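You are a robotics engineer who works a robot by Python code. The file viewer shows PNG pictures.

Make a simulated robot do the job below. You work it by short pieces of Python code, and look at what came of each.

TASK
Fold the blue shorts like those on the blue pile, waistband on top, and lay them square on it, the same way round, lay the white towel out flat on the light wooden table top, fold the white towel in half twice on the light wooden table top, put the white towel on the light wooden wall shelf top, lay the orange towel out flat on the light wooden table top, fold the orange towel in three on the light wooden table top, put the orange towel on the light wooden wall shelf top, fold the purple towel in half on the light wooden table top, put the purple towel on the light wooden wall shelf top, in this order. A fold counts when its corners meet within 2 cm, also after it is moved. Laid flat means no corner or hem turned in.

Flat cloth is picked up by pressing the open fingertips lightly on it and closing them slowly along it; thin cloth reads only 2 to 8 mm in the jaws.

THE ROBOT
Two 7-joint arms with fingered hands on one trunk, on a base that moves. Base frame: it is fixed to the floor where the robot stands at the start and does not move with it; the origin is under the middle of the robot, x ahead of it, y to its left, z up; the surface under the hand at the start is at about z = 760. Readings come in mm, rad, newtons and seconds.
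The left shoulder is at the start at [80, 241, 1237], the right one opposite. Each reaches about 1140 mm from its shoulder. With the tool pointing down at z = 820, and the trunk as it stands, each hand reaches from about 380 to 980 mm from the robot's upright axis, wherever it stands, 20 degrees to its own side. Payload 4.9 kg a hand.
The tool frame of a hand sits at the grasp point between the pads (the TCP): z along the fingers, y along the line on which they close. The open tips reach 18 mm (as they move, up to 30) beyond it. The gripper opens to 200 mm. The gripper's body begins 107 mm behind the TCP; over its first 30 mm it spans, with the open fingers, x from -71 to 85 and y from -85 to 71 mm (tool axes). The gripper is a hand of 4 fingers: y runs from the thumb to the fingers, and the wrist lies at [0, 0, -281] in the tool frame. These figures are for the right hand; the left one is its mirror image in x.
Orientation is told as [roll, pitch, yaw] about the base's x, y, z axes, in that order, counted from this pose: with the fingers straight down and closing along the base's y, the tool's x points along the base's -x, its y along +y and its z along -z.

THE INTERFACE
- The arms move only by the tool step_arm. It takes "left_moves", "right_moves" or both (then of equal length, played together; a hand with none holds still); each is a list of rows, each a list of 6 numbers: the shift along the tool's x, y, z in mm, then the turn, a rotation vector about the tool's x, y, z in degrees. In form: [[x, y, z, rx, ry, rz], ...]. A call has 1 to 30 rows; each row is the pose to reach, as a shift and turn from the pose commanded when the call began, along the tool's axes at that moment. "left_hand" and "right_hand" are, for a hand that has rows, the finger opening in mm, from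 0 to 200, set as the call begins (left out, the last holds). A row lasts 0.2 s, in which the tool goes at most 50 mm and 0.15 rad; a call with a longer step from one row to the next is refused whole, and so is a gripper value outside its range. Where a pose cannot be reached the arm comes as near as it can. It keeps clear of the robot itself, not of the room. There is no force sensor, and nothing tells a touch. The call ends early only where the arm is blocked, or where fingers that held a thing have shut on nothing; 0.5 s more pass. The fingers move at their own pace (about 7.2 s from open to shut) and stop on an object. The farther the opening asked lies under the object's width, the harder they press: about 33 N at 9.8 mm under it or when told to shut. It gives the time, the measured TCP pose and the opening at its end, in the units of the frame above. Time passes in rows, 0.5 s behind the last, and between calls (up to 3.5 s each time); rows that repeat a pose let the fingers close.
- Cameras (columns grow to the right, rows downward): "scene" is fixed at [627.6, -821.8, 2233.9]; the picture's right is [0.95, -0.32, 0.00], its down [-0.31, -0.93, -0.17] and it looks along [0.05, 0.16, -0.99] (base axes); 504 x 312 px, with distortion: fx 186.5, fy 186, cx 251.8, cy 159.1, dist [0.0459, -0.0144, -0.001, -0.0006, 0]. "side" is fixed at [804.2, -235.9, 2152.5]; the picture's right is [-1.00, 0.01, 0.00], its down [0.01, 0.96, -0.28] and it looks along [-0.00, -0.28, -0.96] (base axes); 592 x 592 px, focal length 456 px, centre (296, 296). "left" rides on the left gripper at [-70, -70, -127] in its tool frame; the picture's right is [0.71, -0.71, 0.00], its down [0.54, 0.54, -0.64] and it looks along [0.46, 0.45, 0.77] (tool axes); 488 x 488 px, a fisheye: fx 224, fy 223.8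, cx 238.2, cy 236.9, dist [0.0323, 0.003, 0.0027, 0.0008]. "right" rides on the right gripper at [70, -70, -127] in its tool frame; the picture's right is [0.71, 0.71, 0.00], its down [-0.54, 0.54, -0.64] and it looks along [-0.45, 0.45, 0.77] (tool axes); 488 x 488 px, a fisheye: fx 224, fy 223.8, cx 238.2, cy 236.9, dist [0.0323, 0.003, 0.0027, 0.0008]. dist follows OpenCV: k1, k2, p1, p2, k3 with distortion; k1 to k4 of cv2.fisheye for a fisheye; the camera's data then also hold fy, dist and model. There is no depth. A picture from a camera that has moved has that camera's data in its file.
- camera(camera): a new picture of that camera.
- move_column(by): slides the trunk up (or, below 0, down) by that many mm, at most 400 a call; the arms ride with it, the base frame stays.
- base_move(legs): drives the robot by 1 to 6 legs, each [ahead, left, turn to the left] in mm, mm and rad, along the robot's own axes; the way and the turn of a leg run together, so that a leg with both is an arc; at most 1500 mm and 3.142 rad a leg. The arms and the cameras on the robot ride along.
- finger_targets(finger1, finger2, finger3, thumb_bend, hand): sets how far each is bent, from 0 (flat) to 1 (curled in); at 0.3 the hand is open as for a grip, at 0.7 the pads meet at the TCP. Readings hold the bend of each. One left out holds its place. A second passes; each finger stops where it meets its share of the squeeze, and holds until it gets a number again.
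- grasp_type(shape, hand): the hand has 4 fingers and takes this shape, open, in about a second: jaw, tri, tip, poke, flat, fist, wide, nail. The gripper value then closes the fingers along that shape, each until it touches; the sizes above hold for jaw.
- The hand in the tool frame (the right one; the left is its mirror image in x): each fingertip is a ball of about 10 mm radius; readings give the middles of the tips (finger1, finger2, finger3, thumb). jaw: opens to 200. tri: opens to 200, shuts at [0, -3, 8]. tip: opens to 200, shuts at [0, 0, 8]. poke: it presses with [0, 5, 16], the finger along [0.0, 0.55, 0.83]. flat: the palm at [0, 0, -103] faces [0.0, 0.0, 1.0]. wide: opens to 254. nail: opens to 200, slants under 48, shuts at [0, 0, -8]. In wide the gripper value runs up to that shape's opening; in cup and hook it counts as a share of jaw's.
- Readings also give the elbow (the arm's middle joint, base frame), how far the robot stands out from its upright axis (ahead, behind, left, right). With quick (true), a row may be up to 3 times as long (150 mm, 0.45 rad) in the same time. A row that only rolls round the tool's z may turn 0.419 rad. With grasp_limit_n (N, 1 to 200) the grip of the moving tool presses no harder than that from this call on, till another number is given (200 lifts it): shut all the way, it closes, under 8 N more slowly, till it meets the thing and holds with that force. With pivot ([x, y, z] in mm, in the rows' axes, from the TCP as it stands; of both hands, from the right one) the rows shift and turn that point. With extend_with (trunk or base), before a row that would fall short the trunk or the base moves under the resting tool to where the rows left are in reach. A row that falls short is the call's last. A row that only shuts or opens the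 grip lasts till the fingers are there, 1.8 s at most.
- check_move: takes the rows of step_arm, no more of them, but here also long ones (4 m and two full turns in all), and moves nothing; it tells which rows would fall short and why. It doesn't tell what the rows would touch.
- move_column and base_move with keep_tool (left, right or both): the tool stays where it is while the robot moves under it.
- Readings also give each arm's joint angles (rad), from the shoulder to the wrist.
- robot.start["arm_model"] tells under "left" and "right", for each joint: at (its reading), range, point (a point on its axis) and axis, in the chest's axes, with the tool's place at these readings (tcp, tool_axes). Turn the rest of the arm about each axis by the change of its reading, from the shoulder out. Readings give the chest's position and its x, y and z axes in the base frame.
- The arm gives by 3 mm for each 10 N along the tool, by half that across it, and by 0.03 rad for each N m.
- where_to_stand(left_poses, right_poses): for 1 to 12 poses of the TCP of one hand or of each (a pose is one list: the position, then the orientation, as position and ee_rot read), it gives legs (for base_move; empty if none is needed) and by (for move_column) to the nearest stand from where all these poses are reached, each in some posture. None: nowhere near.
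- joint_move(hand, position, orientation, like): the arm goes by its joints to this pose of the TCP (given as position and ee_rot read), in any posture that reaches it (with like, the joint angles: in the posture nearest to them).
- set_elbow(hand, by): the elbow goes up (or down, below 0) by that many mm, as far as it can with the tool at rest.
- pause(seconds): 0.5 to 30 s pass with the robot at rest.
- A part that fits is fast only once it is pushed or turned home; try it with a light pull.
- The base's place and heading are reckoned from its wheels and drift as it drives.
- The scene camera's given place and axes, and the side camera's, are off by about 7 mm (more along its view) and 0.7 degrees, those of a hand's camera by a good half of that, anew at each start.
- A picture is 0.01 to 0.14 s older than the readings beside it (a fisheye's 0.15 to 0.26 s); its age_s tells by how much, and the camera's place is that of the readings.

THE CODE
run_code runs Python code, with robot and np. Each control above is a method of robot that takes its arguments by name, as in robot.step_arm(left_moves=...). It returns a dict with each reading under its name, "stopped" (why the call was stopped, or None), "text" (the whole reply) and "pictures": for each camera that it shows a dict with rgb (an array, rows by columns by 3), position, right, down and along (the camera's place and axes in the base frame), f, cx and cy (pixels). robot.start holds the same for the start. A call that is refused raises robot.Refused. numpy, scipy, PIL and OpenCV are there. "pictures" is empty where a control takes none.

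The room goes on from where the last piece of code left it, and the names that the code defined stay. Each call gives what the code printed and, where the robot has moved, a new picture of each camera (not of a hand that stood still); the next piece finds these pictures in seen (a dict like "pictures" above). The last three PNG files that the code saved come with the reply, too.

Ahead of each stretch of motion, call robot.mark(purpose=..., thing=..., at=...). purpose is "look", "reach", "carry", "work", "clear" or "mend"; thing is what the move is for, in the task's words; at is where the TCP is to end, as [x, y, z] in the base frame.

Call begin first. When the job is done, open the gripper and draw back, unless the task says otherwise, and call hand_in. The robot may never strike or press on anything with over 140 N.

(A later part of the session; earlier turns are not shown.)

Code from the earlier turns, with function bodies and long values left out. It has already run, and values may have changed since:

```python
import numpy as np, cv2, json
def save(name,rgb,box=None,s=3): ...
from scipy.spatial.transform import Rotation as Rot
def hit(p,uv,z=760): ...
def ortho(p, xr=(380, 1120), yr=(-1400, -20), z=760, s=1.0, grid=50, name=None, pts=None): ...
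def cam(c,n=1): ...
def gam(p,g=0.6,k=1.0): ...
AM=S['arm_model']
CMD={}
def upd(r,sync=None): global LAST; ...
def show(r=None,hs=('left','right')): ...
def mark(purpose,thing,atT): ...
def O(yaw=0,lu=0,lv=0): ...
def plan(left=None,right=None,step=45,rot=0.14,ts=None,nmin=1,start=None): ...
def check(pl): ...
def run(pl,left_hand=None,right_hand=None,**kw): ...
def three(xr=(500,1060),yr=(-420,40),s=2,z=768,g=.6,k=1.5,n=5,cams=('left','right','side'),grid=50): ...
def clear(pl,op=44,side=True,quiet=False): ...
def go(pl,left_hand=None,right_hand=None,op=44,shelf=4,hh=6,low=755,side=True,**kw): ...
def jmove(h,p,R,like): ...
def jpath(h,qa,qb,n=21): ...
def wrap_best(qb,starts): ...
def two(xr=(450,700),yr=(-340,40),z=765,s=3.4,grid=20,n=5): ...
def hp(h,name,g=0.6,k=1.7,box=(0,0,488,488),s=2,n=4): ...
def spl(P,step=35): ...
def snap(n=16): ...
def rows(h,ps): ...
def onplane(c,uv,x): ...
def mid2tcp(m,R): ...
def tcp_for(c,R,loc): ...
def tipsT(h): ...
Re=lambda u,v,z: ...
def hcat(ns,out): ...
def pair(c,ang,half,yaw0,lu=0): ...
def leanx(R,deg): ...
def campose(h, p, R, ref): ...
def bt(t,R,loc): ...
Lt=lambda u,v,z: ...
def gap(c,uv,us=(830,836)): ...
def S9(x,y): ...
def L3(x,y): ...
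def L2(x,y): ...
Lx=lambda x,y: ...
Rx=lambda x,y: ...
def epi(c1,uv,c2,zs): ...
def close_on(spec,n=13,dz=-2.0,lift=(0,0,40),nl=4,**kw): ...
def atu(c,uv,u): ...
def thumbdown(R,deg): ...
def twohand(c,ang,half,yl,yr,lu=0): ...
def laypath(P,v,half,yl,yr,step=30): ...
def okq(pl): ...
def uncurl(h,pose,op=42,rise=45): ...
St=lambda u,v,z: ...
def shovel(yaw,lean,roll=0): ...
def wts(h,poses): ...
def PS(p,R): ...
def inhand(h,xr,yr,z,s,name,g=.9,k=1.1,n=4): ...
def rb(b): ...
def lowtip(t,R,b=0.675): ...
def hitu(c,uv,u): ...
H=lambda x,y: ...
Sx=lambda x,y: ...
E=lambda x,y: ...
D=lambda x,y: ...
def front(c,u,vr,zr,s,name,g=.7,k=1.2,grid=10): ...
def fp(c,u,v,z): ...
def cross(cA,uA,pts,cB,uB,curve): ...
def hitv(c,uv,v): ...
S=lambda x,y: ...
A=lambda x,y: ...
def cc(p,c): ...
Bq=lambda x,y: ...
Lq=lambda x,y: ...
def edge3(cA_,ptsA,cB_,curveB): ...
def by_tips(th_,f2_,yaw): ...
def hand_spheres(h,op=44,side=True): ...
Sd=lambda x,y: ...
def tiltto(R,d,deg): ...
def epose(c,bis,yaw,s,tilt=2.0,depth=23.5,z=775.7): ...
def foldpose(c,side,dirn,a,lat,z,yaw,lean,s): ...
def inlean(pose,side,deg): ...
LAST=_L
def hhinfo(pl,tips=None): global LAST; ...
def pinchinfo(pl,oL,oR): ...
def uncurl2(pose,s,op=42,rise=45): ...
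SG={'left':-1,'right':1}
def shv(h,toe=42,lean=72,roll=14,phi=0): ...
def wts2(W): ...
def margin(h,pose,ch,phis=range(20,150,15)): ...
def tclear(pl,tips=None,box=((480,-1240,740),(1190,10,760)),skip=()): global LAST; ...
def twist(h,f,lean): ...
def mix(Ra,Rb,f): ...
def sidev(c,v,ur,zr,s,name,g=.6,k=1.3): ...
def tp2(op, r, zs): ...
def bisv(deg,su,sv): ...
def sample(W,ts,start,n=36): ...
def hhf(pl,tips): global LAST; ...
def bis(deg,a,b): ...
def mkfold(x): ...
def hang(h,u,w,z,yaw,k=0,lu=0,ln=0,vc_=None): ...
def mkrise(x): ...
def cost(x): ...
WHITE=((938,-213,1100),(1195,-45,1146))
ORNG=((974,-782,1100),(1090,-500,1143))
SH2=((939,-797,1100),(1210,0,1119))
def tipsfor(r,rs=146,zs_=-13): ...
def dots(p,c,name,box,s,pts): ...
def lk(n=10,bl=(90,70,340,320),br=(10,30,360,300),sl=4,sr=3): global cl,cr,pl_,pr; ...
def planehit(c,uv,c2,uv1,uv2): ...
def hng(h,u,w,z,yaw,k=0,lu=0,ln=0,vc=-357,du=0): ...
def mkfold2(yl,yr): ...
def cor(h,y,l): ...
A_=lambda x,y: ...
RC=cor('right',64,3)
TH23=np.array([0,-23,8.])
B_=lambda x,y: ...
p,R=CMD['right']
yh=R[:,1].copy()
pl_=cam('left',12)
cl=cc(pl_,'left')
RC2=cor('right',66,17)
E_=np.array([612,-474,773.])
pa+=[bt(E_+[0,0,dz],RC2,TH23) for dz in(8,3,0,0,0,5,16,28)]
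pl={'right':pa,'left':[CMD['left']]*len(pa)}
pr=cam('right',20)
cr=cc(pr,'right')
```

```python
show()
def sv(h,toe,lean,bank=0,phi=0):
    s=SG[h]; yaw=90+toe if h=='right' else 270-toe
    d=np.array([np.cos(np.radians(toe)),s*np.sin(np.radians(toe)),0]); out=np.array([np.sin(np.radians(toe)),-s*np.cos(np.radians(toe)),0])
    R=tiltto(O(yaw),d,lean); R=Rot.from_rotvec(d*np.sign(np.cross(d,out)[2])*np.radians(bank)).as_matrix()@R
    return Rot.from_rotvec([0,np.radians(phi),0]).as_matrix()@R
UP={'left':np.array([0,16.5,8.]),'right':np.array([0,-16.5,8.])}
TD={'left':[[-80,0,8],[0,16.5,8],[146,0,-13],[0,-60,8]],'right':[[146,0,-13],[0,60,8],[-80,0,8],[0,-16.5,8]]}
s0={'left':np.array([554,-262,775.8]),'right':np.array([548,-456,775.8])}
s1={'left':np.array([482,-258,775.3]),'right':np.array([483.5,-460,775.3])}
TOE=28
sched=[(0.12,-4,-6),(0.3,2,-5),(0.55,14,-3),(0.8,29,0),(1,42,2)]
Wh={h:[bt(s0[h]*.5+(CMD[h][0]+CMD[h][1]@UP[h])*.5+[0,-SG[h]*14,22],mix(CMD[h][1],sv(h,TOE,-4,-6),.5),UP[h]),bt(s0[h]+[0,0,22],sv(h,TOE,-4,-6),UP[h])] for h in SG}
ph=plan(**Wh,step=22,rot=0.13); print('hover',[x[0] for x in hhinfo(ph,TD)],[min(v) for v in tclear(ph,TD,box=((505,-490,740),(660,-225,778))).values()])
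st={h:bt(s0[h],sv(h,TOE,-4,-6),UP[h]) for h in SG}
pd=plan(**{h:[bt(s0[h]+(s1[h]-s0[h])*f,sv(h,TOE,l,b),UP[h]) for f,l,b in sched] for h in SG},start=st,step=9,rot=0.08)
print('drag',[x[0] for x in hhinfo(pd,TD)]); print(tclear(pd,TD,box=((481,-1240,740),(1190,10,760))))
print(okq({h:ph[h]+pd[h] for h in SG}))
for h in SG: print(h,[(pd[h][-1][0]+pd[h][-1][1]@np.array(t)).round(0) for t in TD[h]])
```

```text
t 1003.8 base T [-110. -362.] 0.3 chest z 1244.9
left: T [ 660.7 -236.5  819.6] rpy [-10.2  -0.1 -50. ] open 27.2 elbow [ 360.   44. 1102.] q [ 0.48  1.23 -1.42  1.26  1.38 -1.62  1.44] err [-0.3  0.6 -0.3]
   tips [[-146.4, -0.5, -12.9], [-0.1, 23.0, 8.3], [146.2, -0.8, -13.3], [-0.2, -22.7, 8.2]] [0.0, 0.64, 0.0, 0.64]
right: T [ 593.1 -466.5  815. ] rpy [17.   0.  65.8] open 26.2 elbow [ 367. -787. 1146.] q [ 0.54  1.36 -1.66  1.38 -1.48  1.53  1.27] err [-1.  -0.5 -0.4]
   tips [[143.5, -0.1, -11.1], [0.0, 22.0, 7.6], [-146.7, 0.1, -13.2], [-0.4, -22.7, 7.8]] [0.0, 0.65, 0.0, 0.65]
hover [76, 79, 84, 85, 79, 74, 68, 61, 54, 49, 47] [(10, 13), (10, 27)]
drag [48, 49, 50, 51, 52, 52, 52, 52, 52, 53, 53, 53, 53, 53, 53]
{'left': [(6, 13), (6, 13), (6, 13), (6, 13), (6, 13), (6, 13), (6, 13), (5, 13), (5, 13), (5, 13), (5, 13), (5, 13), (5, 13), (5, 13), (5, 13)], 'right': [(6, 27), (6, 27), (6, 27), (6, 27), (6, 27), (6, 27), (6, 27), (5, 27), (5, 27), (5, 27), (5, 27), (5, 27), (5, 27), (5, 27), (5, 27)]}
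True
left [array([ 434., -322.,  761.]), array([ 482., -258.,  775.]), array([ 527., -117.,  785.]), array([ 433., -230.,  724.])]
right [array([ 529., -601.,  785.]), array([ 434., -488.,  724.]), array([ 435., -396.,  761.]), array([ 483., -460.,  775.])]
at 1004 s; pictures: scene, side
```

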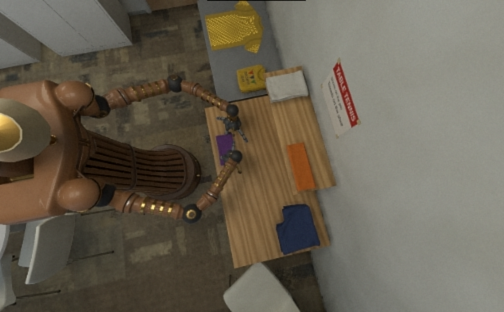

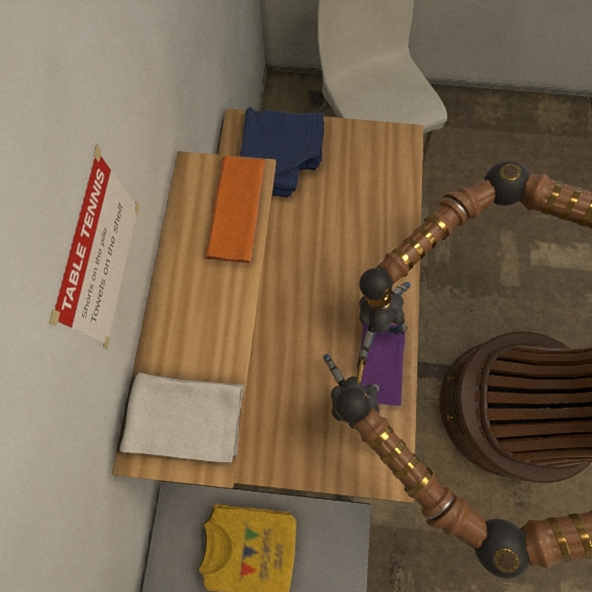

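```python
mark('reach','purple towel',st['right'][0])
upd(robot.finger_targets(finger1=0.42,finger2=0.675,thumb_bend=0.5,hand='left'))
upd(robot.finger_targets(finger3=0.42,finger2=0.5,thumb_bend=0.675,hand='right'))
go(ph,side='now',hh=10); show()
o=three(xr=(460,680),yr=(-520,-200),s=3.2,z=762,g=.6,k=1.3,n=12,grid=20)
```

```text
rows 11 lshelf=204@0 lwall=455@0 llow=794@10 rshelf=232@0 rwall=492@0 rlow=794@10 hh=22@10
t 1009.0 base T [-110. -362.] 0.3 chest z 1243.7
left: T [ 540.3 -253.2  806.3] rpy [  -3.8   -6.1 -118. ] open 84.8 elbow [ 326.  103. 1091.] q [ 0.64  1.22 -1.59  1.7   1.34 -1.6   0.56] err [-0.1  0.5 -0.6]
   tips [[-79.4, 0.2, 8.1], [-0.2, 17.9, 7.5], [146.2, -0.8, -13.3], [0.1, -60.1, 7.8]] [0.42, 0.67, 0.0, 0.5]
right: T [ 534.2 -464.8  806.3] rpy [  3.8  -6.  118. ] open 131.2 elbow [ 343. -831. 1148.] q [ 0.66  1.37 -1.73  1.74 -1.68  1.44  0.61] err [-0.2 -0.5 -0.6]
   tips [[143.5, -0.1, -11.1], [0.3, 59.1, 8.2], [-80.2, -0.1, 8.1], [-0.3, -17.3, 8.2]] [0.0, 0.5, 0.42, 0.67]
at 1009 s; pictures: scene, right, left, side, a.png, b.png, c.png
```

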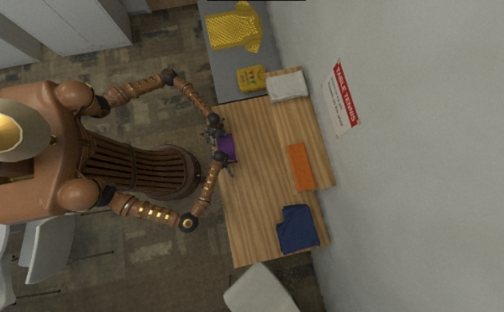

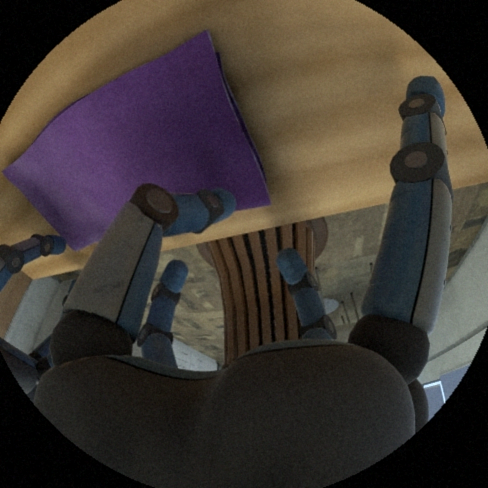

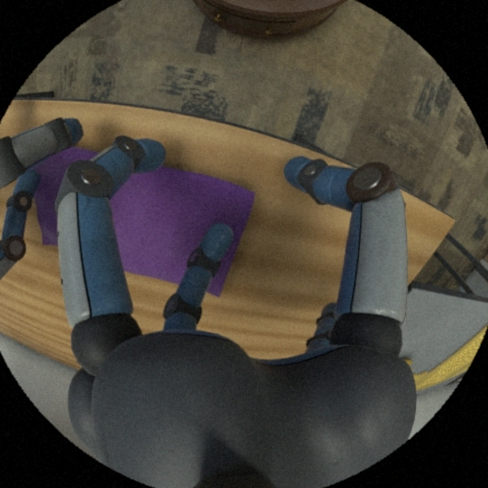

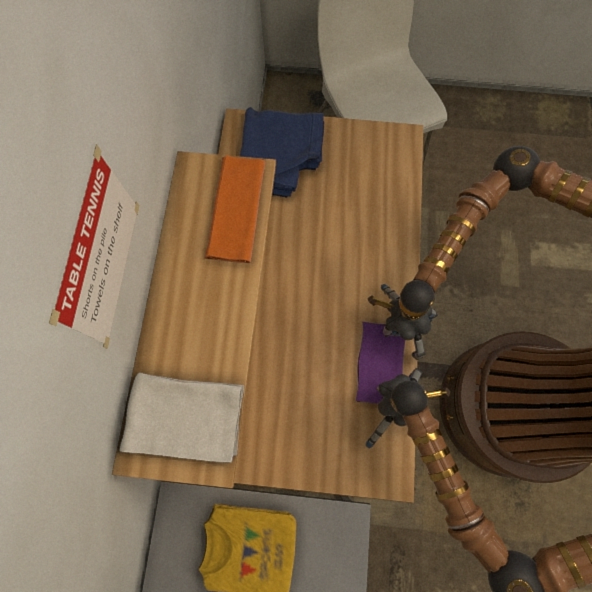

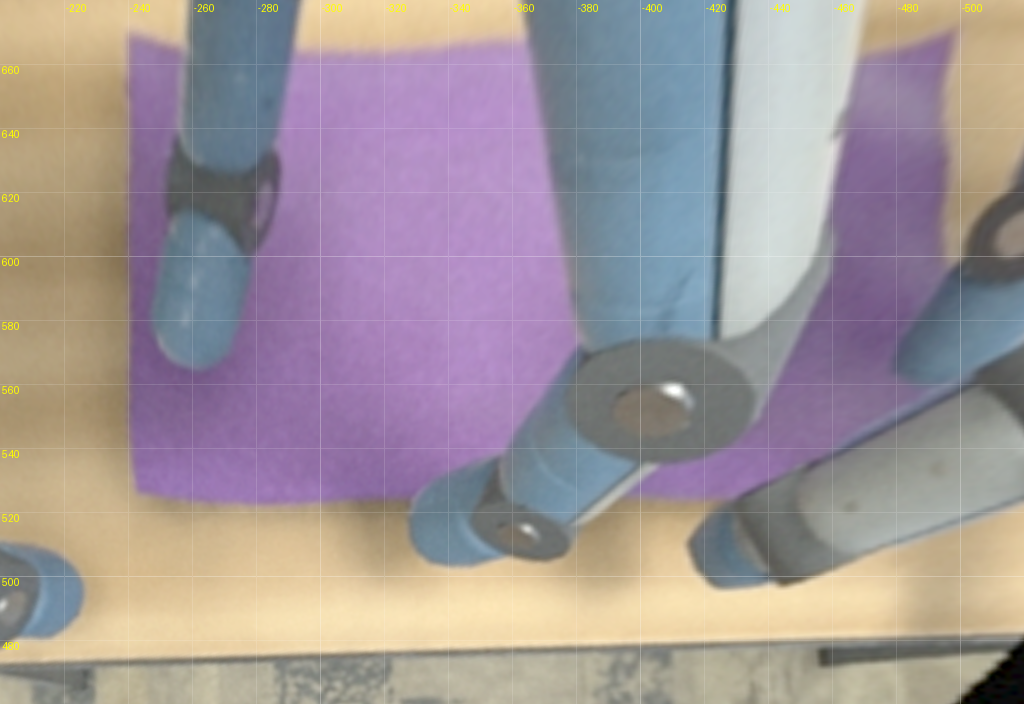

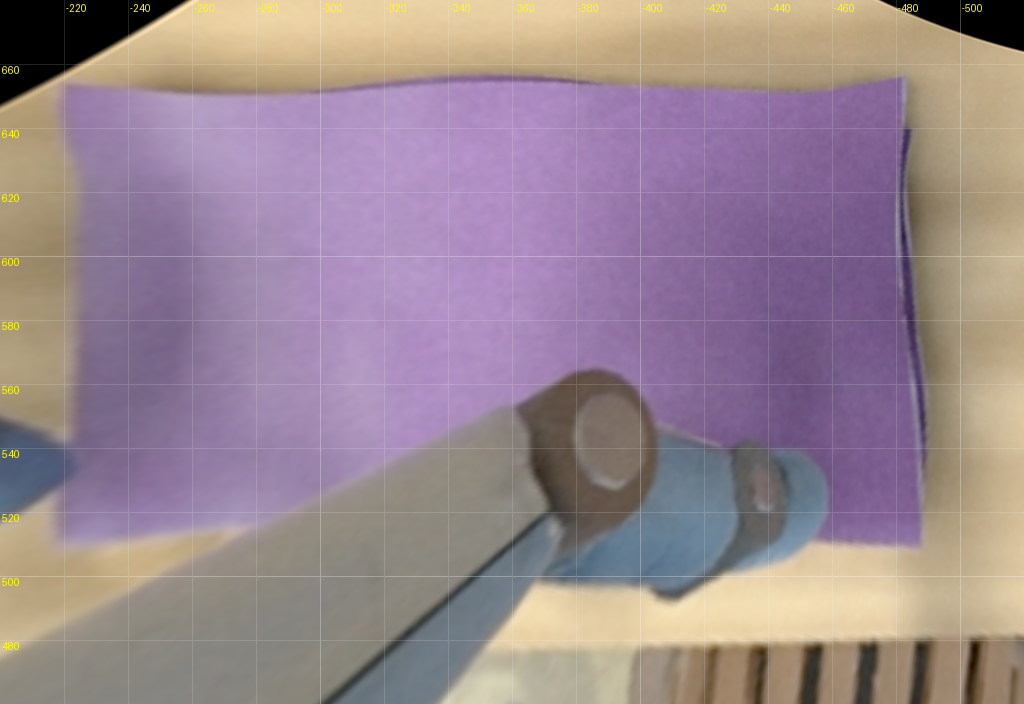

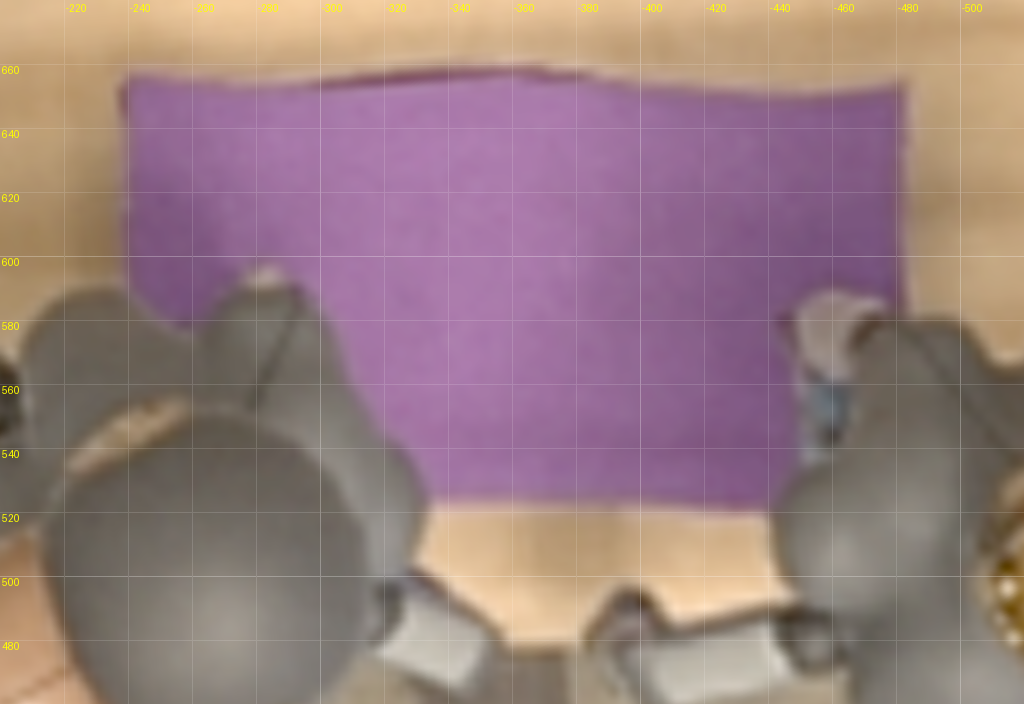

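```python
UP={'left':np.array([-0.2,17.9,7.5]),'right':np.array([-0.3,-17.3,8.2])}
s0={'left':np.array([558,-264,776.]),'right':np.array([551,-457,776.])}
s1={'left':np.array([478.5,-260,775.8]),'right':np.array([483,-461,775.8])}
st={h:bt(s0[h],sv(h,TOE,-4,-6),UP[h]) for h in SG}
pd=plan(**{h:[bt(s0[h]+(s1[h]-s0[h])*f,sv(h,TOE,l,b),UP[h]) for f,l,b in [(0.14,-4,-6),(0.34,1,-5),(0.58,13,-3),(0.82,28,0),(1,42,2)]] for h in SG},start=st,step=9,rot=0.08)
pl={h:[(st[h][0]+[-dz*.15,0,dz],st[h][1]) for dz in(15,7,2,0)]+pd[h] for h in SG}
print(tclear({'left':pl['left']},box=((475,-1240,740),(1190,10,760)),skip=(12,13)),tclear({'right':pl['right']},box=((480,-1240,740),(1190,10,760)),skip=(26,27)))
mark('carry','purple towel',pl['right'][-1][0])
go(pl,side='now',hh=10,low=690); show(); print(tipsT('left'),tipsT('right'))
lk(12,(130,110,370,330),(130,110,370,330),4,4)
cs=snap(12); ortho(gam(cs,0.6,1.3),(420,640),(-520,-200),765,3.2,20,'c.png');
```

```text
{'left': [(26, 27), (18, 27), (13, 27), (11, 27), (11, 27), (11, 27), (9, 27), (10, 27), (10, 6), (11, 6), (12, 6), (14, 6), (15, 20), (16, 20), (16, 20), (16, 20), (16, 20), (15, 20), (15, 20), (15, 20), (14, 20)]} {'right': [(26, 13), (18, 13), (13, 13), (11, 13), (11, 6), (11, 6), (12, 6), (13, 6), (13, 6), (13, 6), (13, 6), (14, 6), (14, 6), (14, 6), (15, 6), (15, 6), (15, 6), (14, 6), (14, 6), (14, 6), (14, 6)]}
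rows 21 lshelf=324@2 lwall=572@3 llow=719@20 rshelf=324@0 rwall=532@3 rlow=721@20 hh=48@0
t 1014.0 base T [-110. -362.] 0.3 chest z 1244.6
left: T [ 461.9 -250.7  769.6] rpy [  41.9    2.1 -117.8] open 84.8 elbow [124. 210. 983.] q [ 1.21  0.99 -2.1   2.32  0.26 -1.13  0.84] err [-0.6  0.3  0.2]
   tips [[-79.4, 0.2, 8.1], [0.9, 20.5, 8.1], [146.2, -0.8, -13.3], [0.1, -60.1, 7.8]] [0.42, 0.66, 0.0, 0.5]
right: T [ 466.1 -469.6  770.6] rpy [-42.    2.1 118.1] open 131.8 elbow [  79. -904.  932.] q [ 1.35  0.84 -2.07  2.32 -2.86  1.17  0.63] err [-0.9  0.4  0.3]
   tips [[143.5, 0.1, -12.3], [0.3, 59.1, 8.2], [-80.2, -0.1, 8.1], [-0.3, -17.3, 8.2]] [0.0, 0.5, 0.42, 0.67]
[[ 429.9 -323.3  760.8]
 [ 480.5 -259.8  777.3]
 [ 521.5 -117.4  784.4]
 [ 427.8 -230.7  723.7]] [[ 526.3 -599.7  785. ]
 [ 433.2 -489.5  725. ]
 [ 433.2 -396.6  761.7]
 [ 482.  -460.5  776.1]]
at 1014 s; pictures: scene, right, left, side, a.png, b.png, c.png
```

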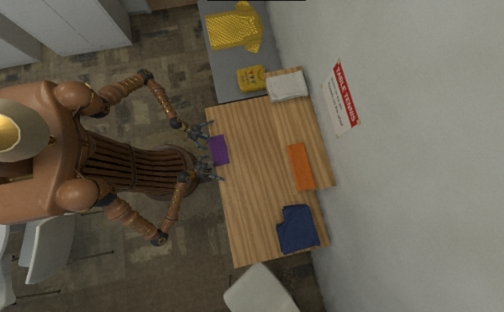

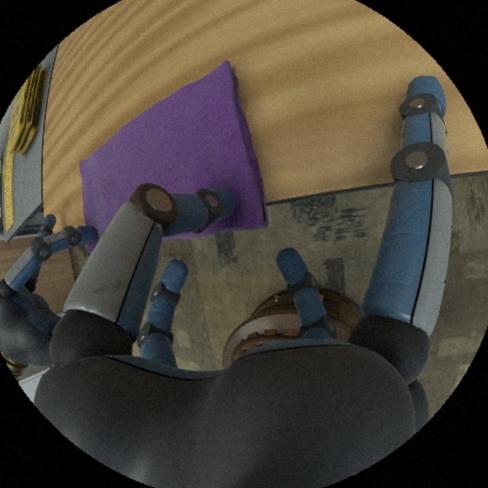

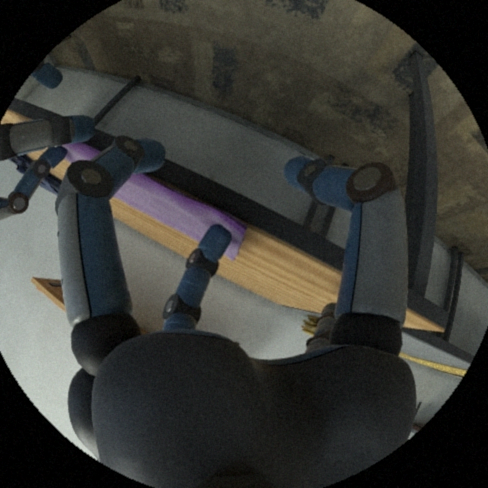

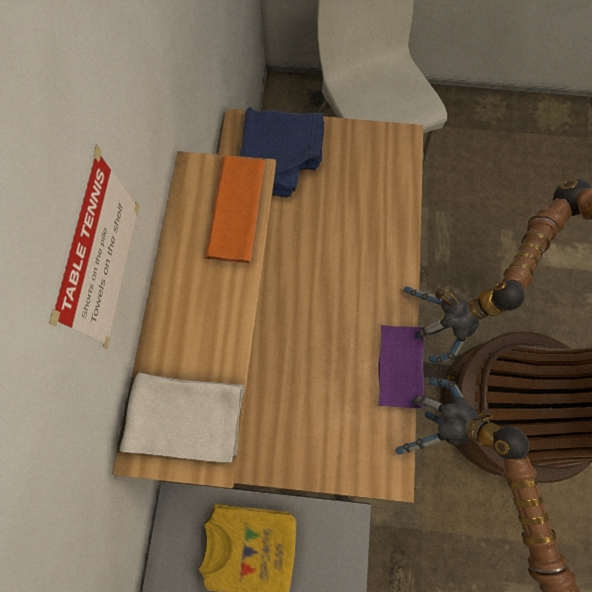

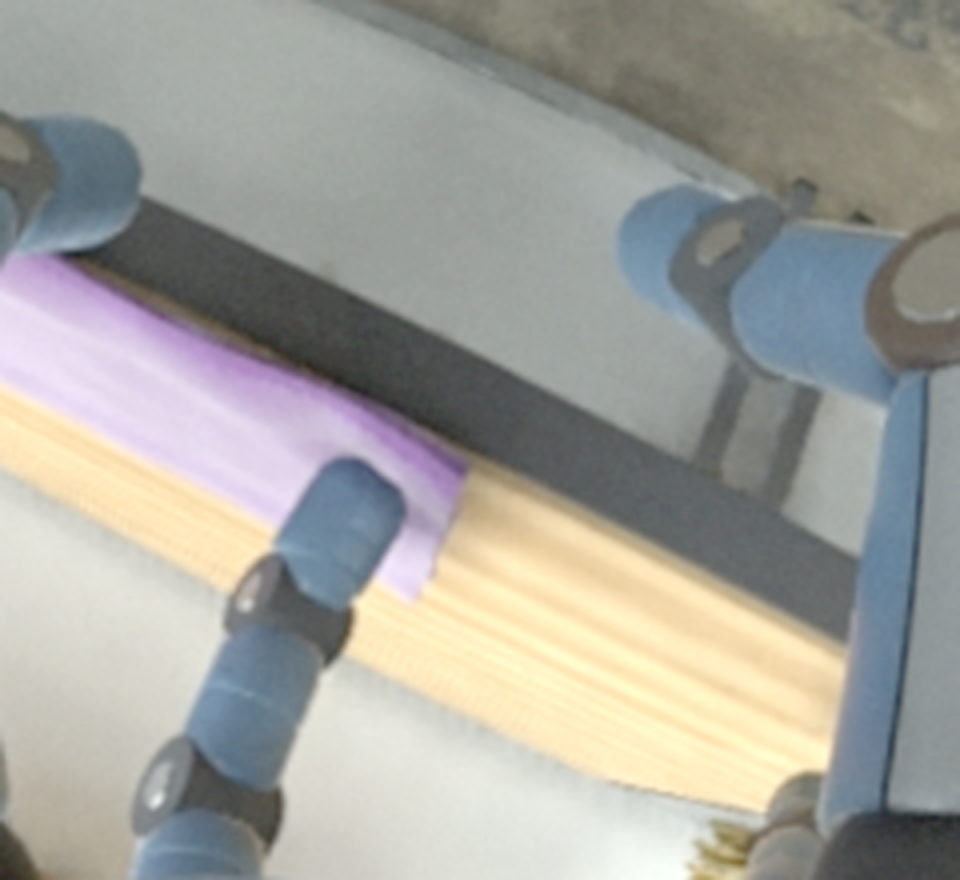

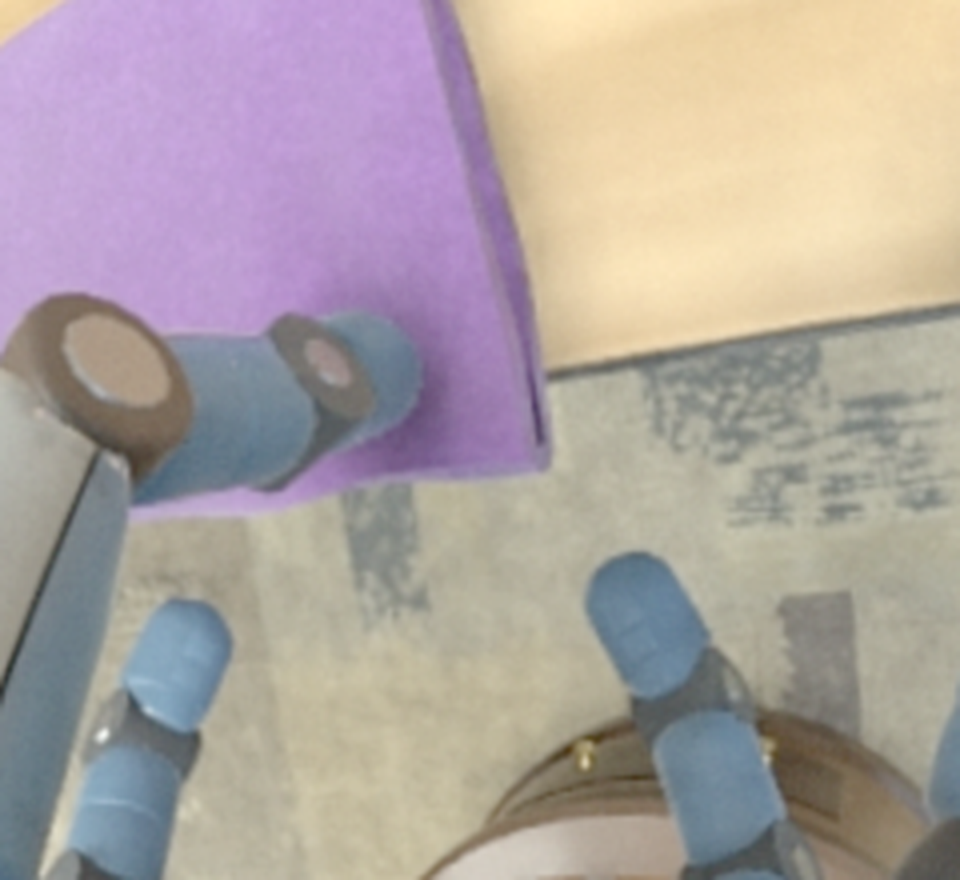

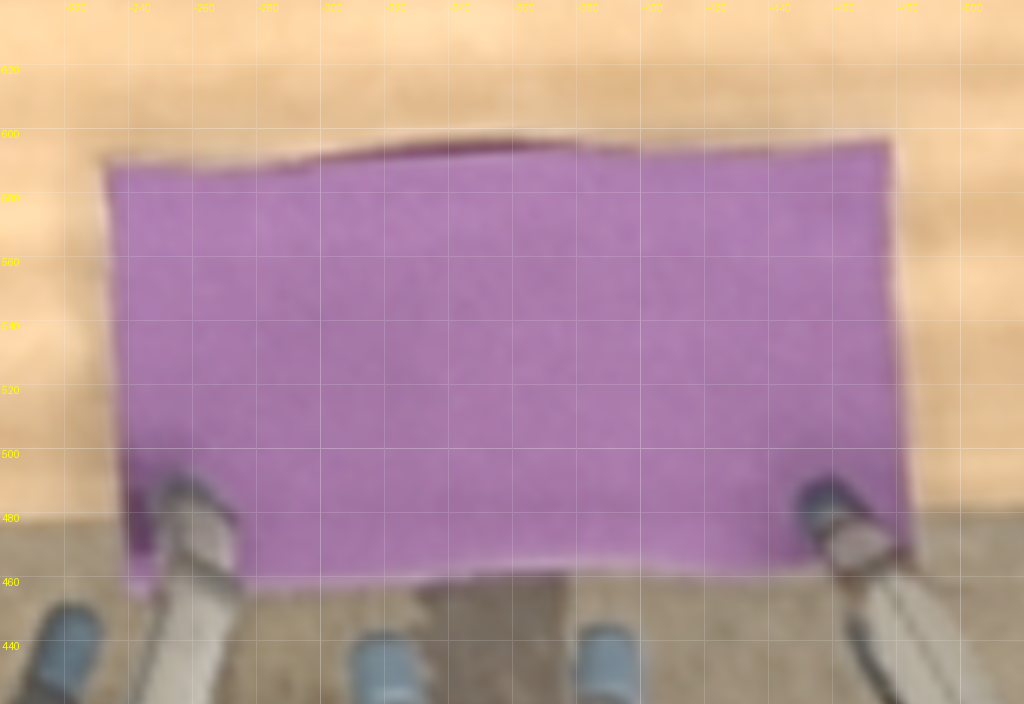

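```python
upd(robot.finger_targets(finger2=0.77,hand='right'))
upd(robot.finger_targets(thumb_bend=0.77,hand='left'))
upd(robot.pause(seconds=2.0)); show(); print(tipsT('left'),tipsT('right'))
lk(8,(150,150,330,310),(150,130,330,290),5.5,5.5)
print(AM['right']['range'])
```

```text
t 1018.5 base T [-110. -362.] 0.3 chest z 1244.6
left: T [ 461.8 -250.6  769.8] rpy [  41.9    2.1 -117.8] open 65.0 elbow [124. 210. 983.] q [ 1.22  0.99 -2.1   2.32  0.26 -1.13  0.84] err [-0.7  0.4  0.4]
   tips [[-79.4, 0.2, 8.1], [-0.4, 22.0, 9.6], [146.2, -0.8, -13.3], [0.2, -0.4, 1.5]] [0.42, 0.64, 0.0, 0.74]
right: T [ 466.  -469.8  770.7] rpy [-42.    2.  118.1] open 132.2 elbow [  79. -904.  932.] q [ 1.35  0.84 -2.07  2.32 -2.86  1.17  0.63] err [-1.   0.2  0.4]
   tips [[143.5, 0.1, -12.3], [0.8, 0.6, 0.2], [-80.2, -0.1, 8.1], [0.4, -20.0, 9.7]] [0.0, 0.75, 0.42, 0.67]
[[ 429.8 -323.2  761. ]
 [ 481.7 -261.9  777.3]
 [ 521.4 -117.3  784.6]
 [ 462.6 -250.8  768.4]] [[ 526.1 -600.   784.8]
 [ 466.1 -470.7  770.2]
 [ 433.2 -396.7  761.9]
 [ 485.  -459.9  776.9]]
[[-1.8675, 1.8675], [-1.15192, 2.16421], [-2.56563, 2.56563], [0.03491, 2.56563], [-2.86234, 2.86234], [-2.00713, 2.00713], [-3.00197, 3.00197]]
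at 1019 s; pictures: scene, left, side, a.png, b.png
```

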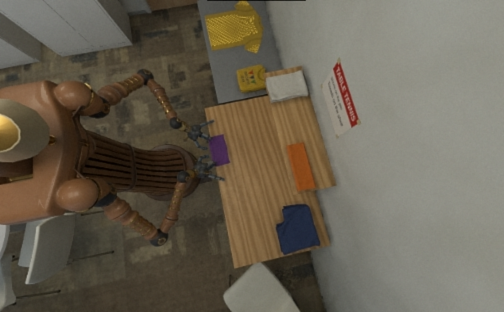

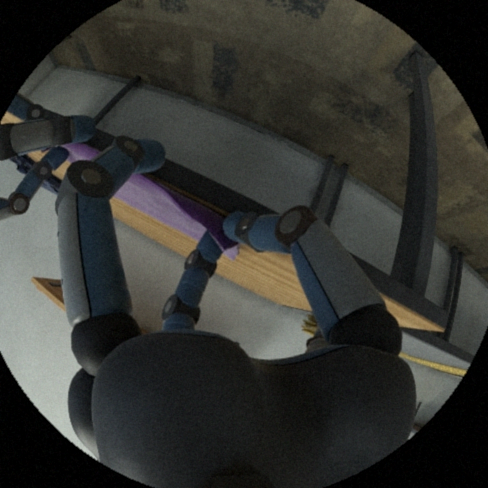

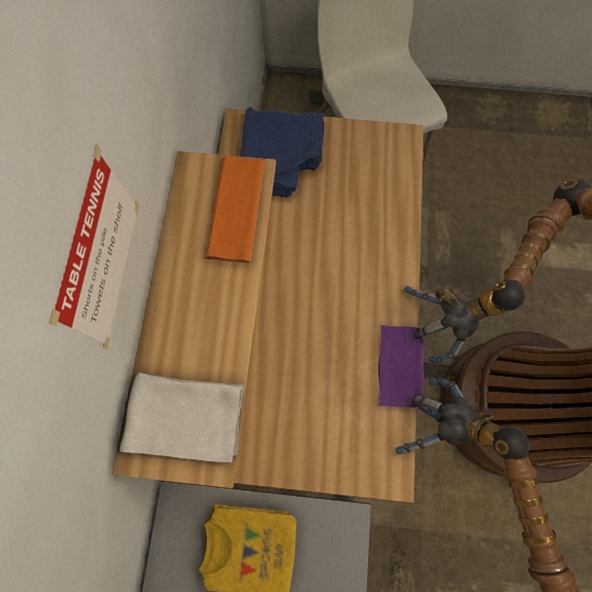

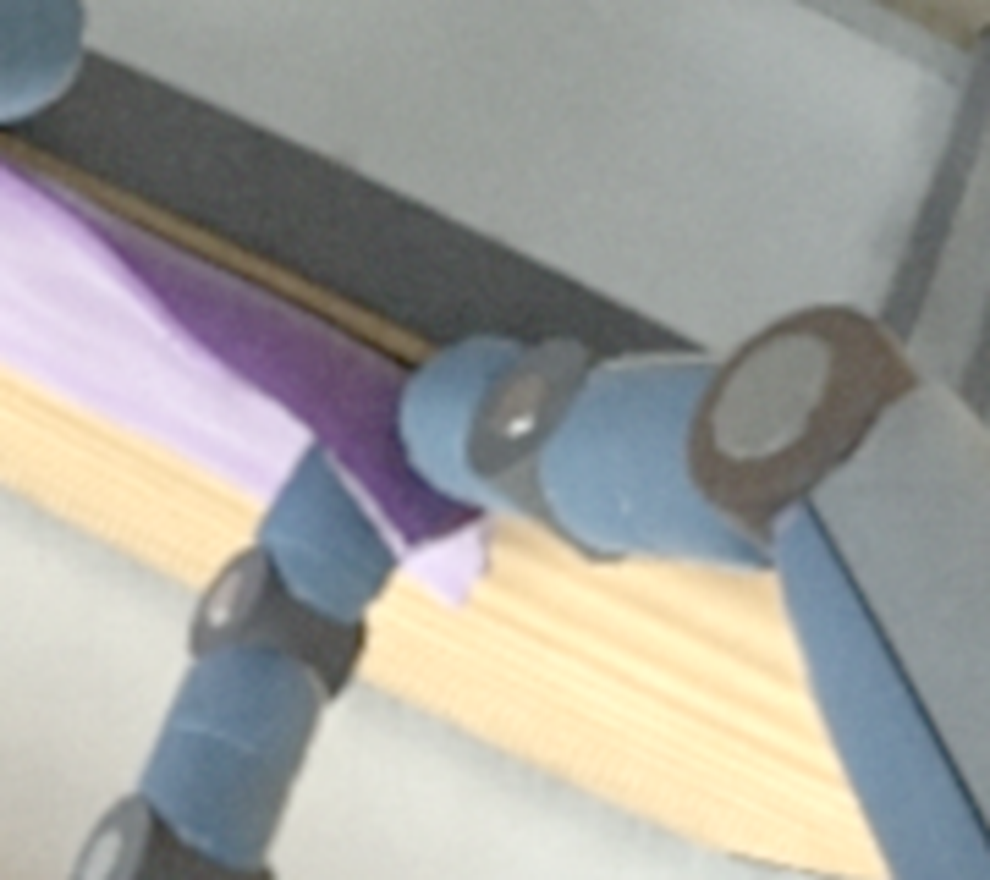

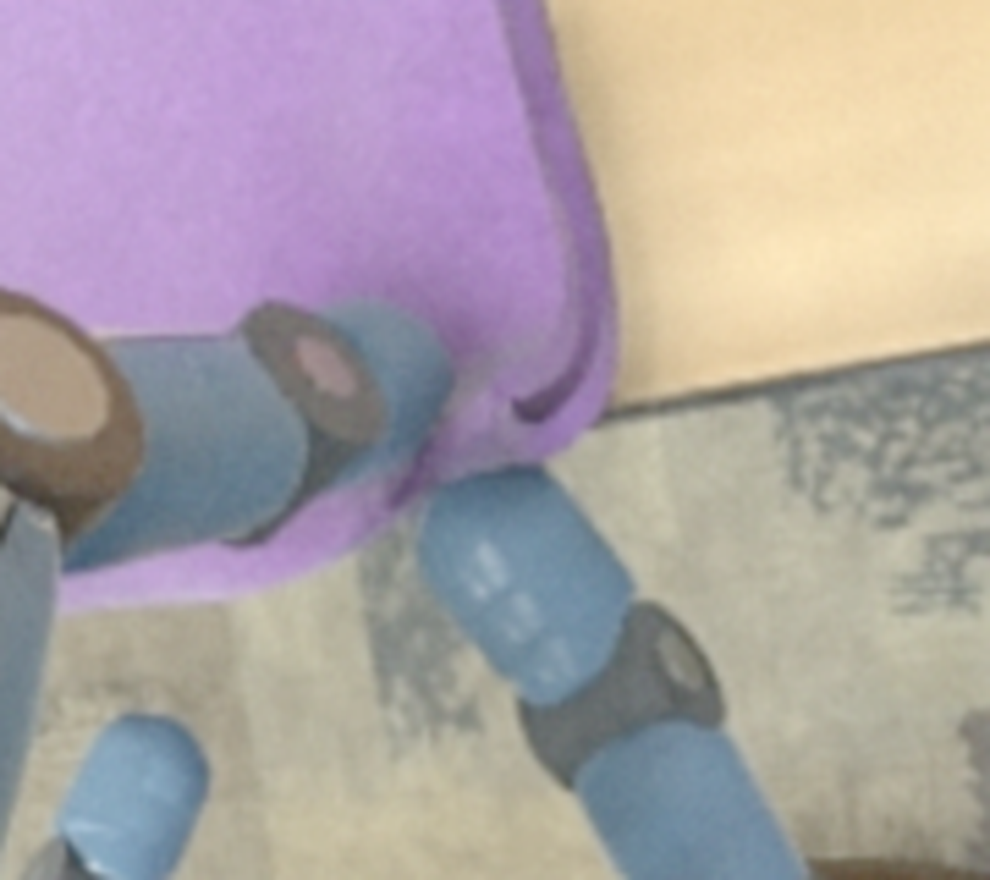

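```python
CP={h:(np.array(LAST[h+'_fingertips'][1])+np.array(LAST[h+'_fingertips'][3]))/2 for h in SG}
c0={h:CMD[h][0]+CMD[h][1]@CP[h] for h in SG}; print(CP,c0)
seq=[(3,22,0,28),(26,66,0,28),(75,125,-3,29),(140,230,-10,31),(205,380,-22,33),(245,505,-34,34)]
W={h:[bt(c0[h]+[a,0,dz],sv(h,t,42,2,f),CP[h]) for a,dz,f,t in seq] for h in SG}
pl=plan(**W,step=40,rot=0.12,ts=[0,1.4,3.0,4.8,7.4,10.6,13.4])
print([min(v) for v in tclear(pl).values()],min(hhinfo(pl))); clear(pl,side='now'); check(pl)
```

```text
{'left': array([-0.1 , 10.8 ,  5.55]), 'right': array([ 0.6 , -9.7 ,  4.95])} {'left': array([ 472.7902191 , -256.72036442,  772.50380636]), 'right': array([ 476.55909208, -465.54892515,  773.16286422])}
[(10, 13), (8, 13)] (54, 6, 20)
rows 21 lshelf=211@15 lwall=425@20 llow=759@0 rshelf=207@15 rwall=422@20 rlow=760@0 hh=54@5
every row is in reach
left fingertips at the last pose, as now bent (base frame): [[645.0, -390.0, 1239.0], [691.0, -338.0, 1286.0], [747.0, -205.0, 1323.0], [682.0, -325.0, 1269.0]]
right fingertips at the last pose, as now bent (base frame): [[701.0, -673.0, 1323.0], [661.0, -544.0, 1269.0], [640.0, -472.0, 1240.0], [673.0, -533.0, 1285.0]]
at 1019 s; pictures: scene, side
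```

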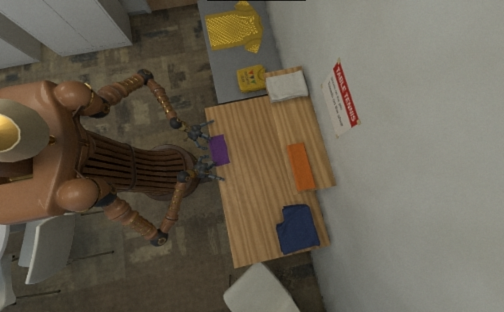

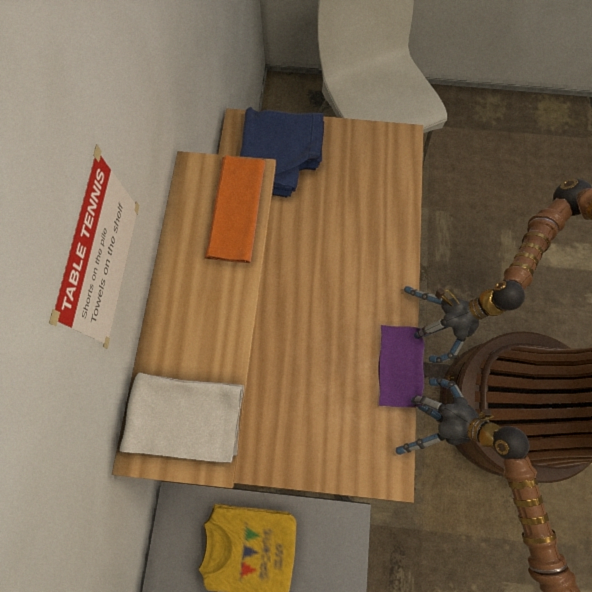

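```python
mark('carry','purple towel',(985,-460,1145))
k=5; print(pl['left'][k-1][0]-CMD['left'][0])
run({h:pl[h][:k] for h in SG}); show()
lk(6,(110,110,350,330),(120,60,360,300),4,4)
```

```text
[17.03130342  0.         51.56599025]
t 1020.0 base T [-110. -362.] 0.3 chest z 1244.8
left: T [ 479.4 -250.9  820.2] rpy [  42.     2.1 -117.9] open 65.3 elbow [ 152.  214. 1007.] q [ 1.16  1.05 -1.97  2.36  0.37 -1.2   0.84] err [-0.1  0.1 -0.8]
   tips [[-79.4, 0.2, 8.1], [0.2, 23.1, 10.5], [146.2, -0.8, -13.3], [-0.6, 1.0, 1.0]] [0.42, 0.64, 0.0, 0.75]
right: T [ 483.4 -469.7  821.4] rpy [-41.8   2.  118.1] open 132.2 elbow [ 109. -903.  944.] q [ 1.26  0.86 -1.92  2.36 -2.76  1.27  0.62] err [-0.7  0.4 -0.5]
   tips [[143.5, 0.1, -12.3], [0.8, 0.6, 0.2], [-80.2, -0.1, 8.1], [-0.2, -21.4, 10.3]] [0.0, 0.75, 0.42, 0.67]
at 1020 s; pictures: scene, right, left, side, a.png, b.png
```

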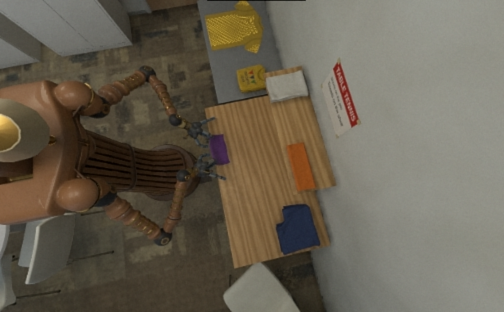

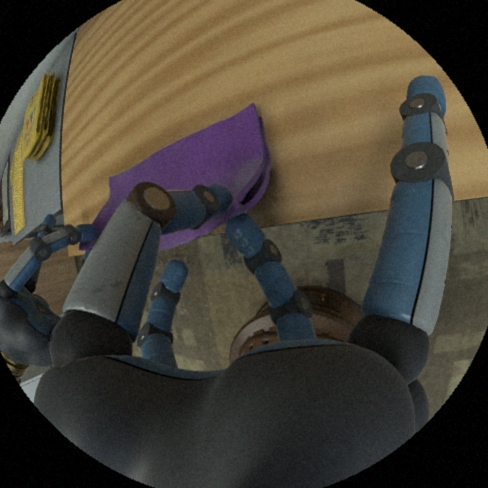

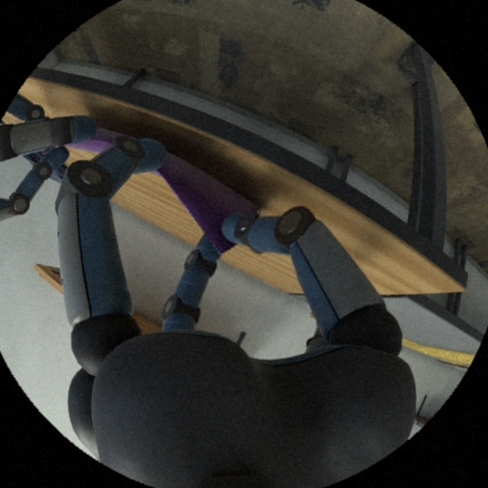

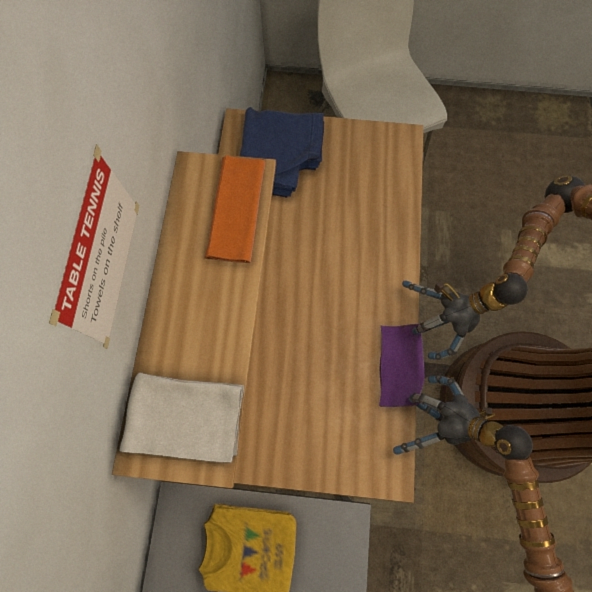

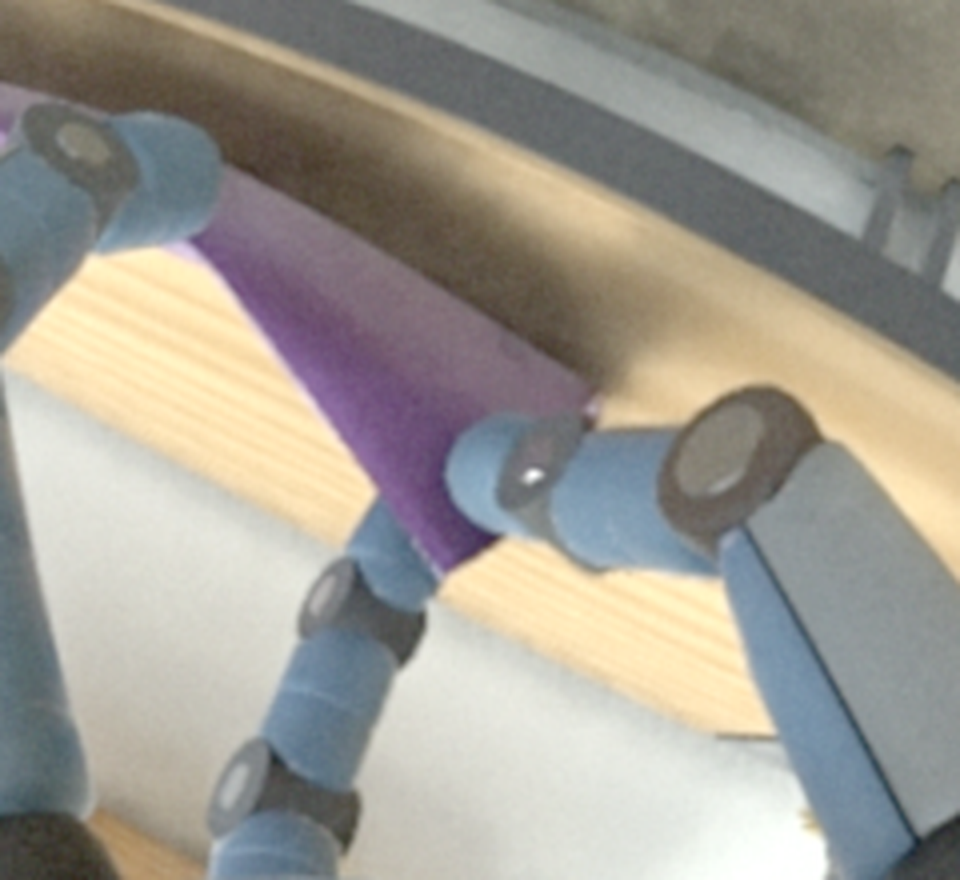

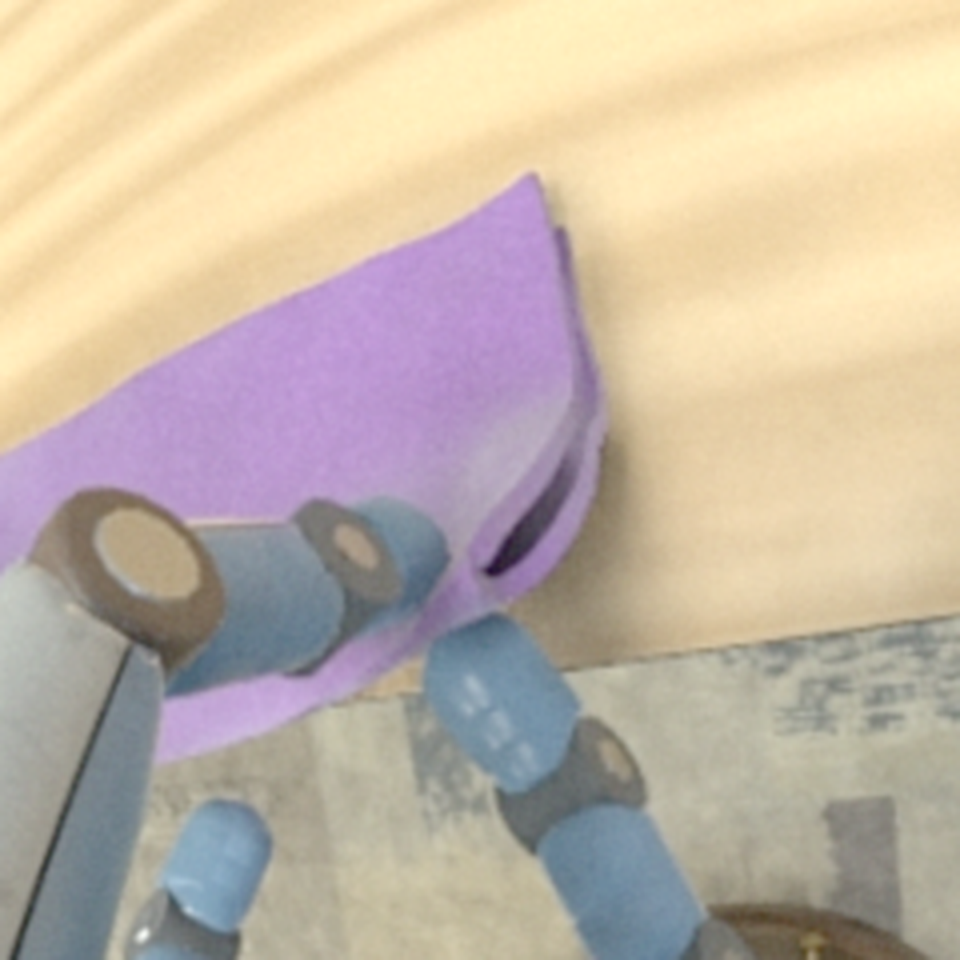

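```python
print(k, {h:len(pl[h]) for h in pl})
print(WHITE,ORNG,SH2)
show()
```

```text
5 {'left': 21, 'right': 21}
((938, -213, 1100), (1195, -45, 1146)) ((974, -782, 1100), (1090, -500, 1143)) ((939, -797, 1100), (1210, 0, 1119))
t 1020.0 base T [-110. -362.] 0.3 chest z 1244.8
left: T [ 479.4 -250.9  820.2] rpy [  42.     2.1 -117.9] open 65.3 elbow [ 152.  214. 1007.] q [ 1.16  1.05 -1.97  2.36  0.37 -1.2   0.84] err [-0.1  0.1 -0.8]
   tips [[-79.4, 0.2, 8.1], [0.2, 23.1, 10.5], [146.2, -0.8, -13.3], [-0.6, 1.0, 1.0]] [0.42, 0.64, 0.0, 0.75]
right: T [ 483.4 -469.7  821.4] rpy [-41.8   2.  118.1] open 132.2 elbow [ 109. -903.  944.] q [ 1.26  0.86 -1.92  2.36 -2.76  1.27  0.62] err [-0.7  0.4 -0.5]
   tips [[143.5, 0.1, -12.3], [0.8, 0.6, 0.2], [-80.2, -0.1, 8.1], [-0.2, -21.4, 10.3]] [0.0, 0.75, 0.42, 0.67]
at 1020 s; pictures: none, as the robot has not moved
```

```python
run({h:pl[h][5:] for h in SG}); show()
lk(5,(0,0,488,488),(0,0,488,488),2,2)
```

```text
t 1023.8 base T [-110. -362.] 0.3 chest z 1240.8
left: T [ 710.9 -249.9 1269.8] rpy [  71.8   19.8 -118.2] open 65.3 elbow [ 281.  202. 1222.] q [ 0.87  1.5  -1.24  2.09  0.69 -1.02  0.6 ] err [-0.6  0.1  0.2]
   tips [[-79.4, 0.2, 8.1], [1.4, 23.5, 10.9], [146.2, -0.8, -13.3], [1.0, 1.4, 0.5]] [0.42, 0.64, 0.0, 0.76]
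right: T [ 715.3 -471.1 1269.8] rpy [-71.6  20.  118.4] open 132.5 elbow [ 298. -897. 1157.] q [ 0.83  1.34 -1.12  2.09 -2.46  1.14  0.43] err [-0.4 -0.1 -1. ]
   tips [[143.5, 0.1, -12.3], [-1.6, -0.1, -1.0], [-80.2, -0.1, 8.1], [-0.2, -21.4, 10.3]] [0.0, 0.75, 0.42, 0.67]
at 1024 s; pictures: scene, right, left, side, a.png, b.png
```

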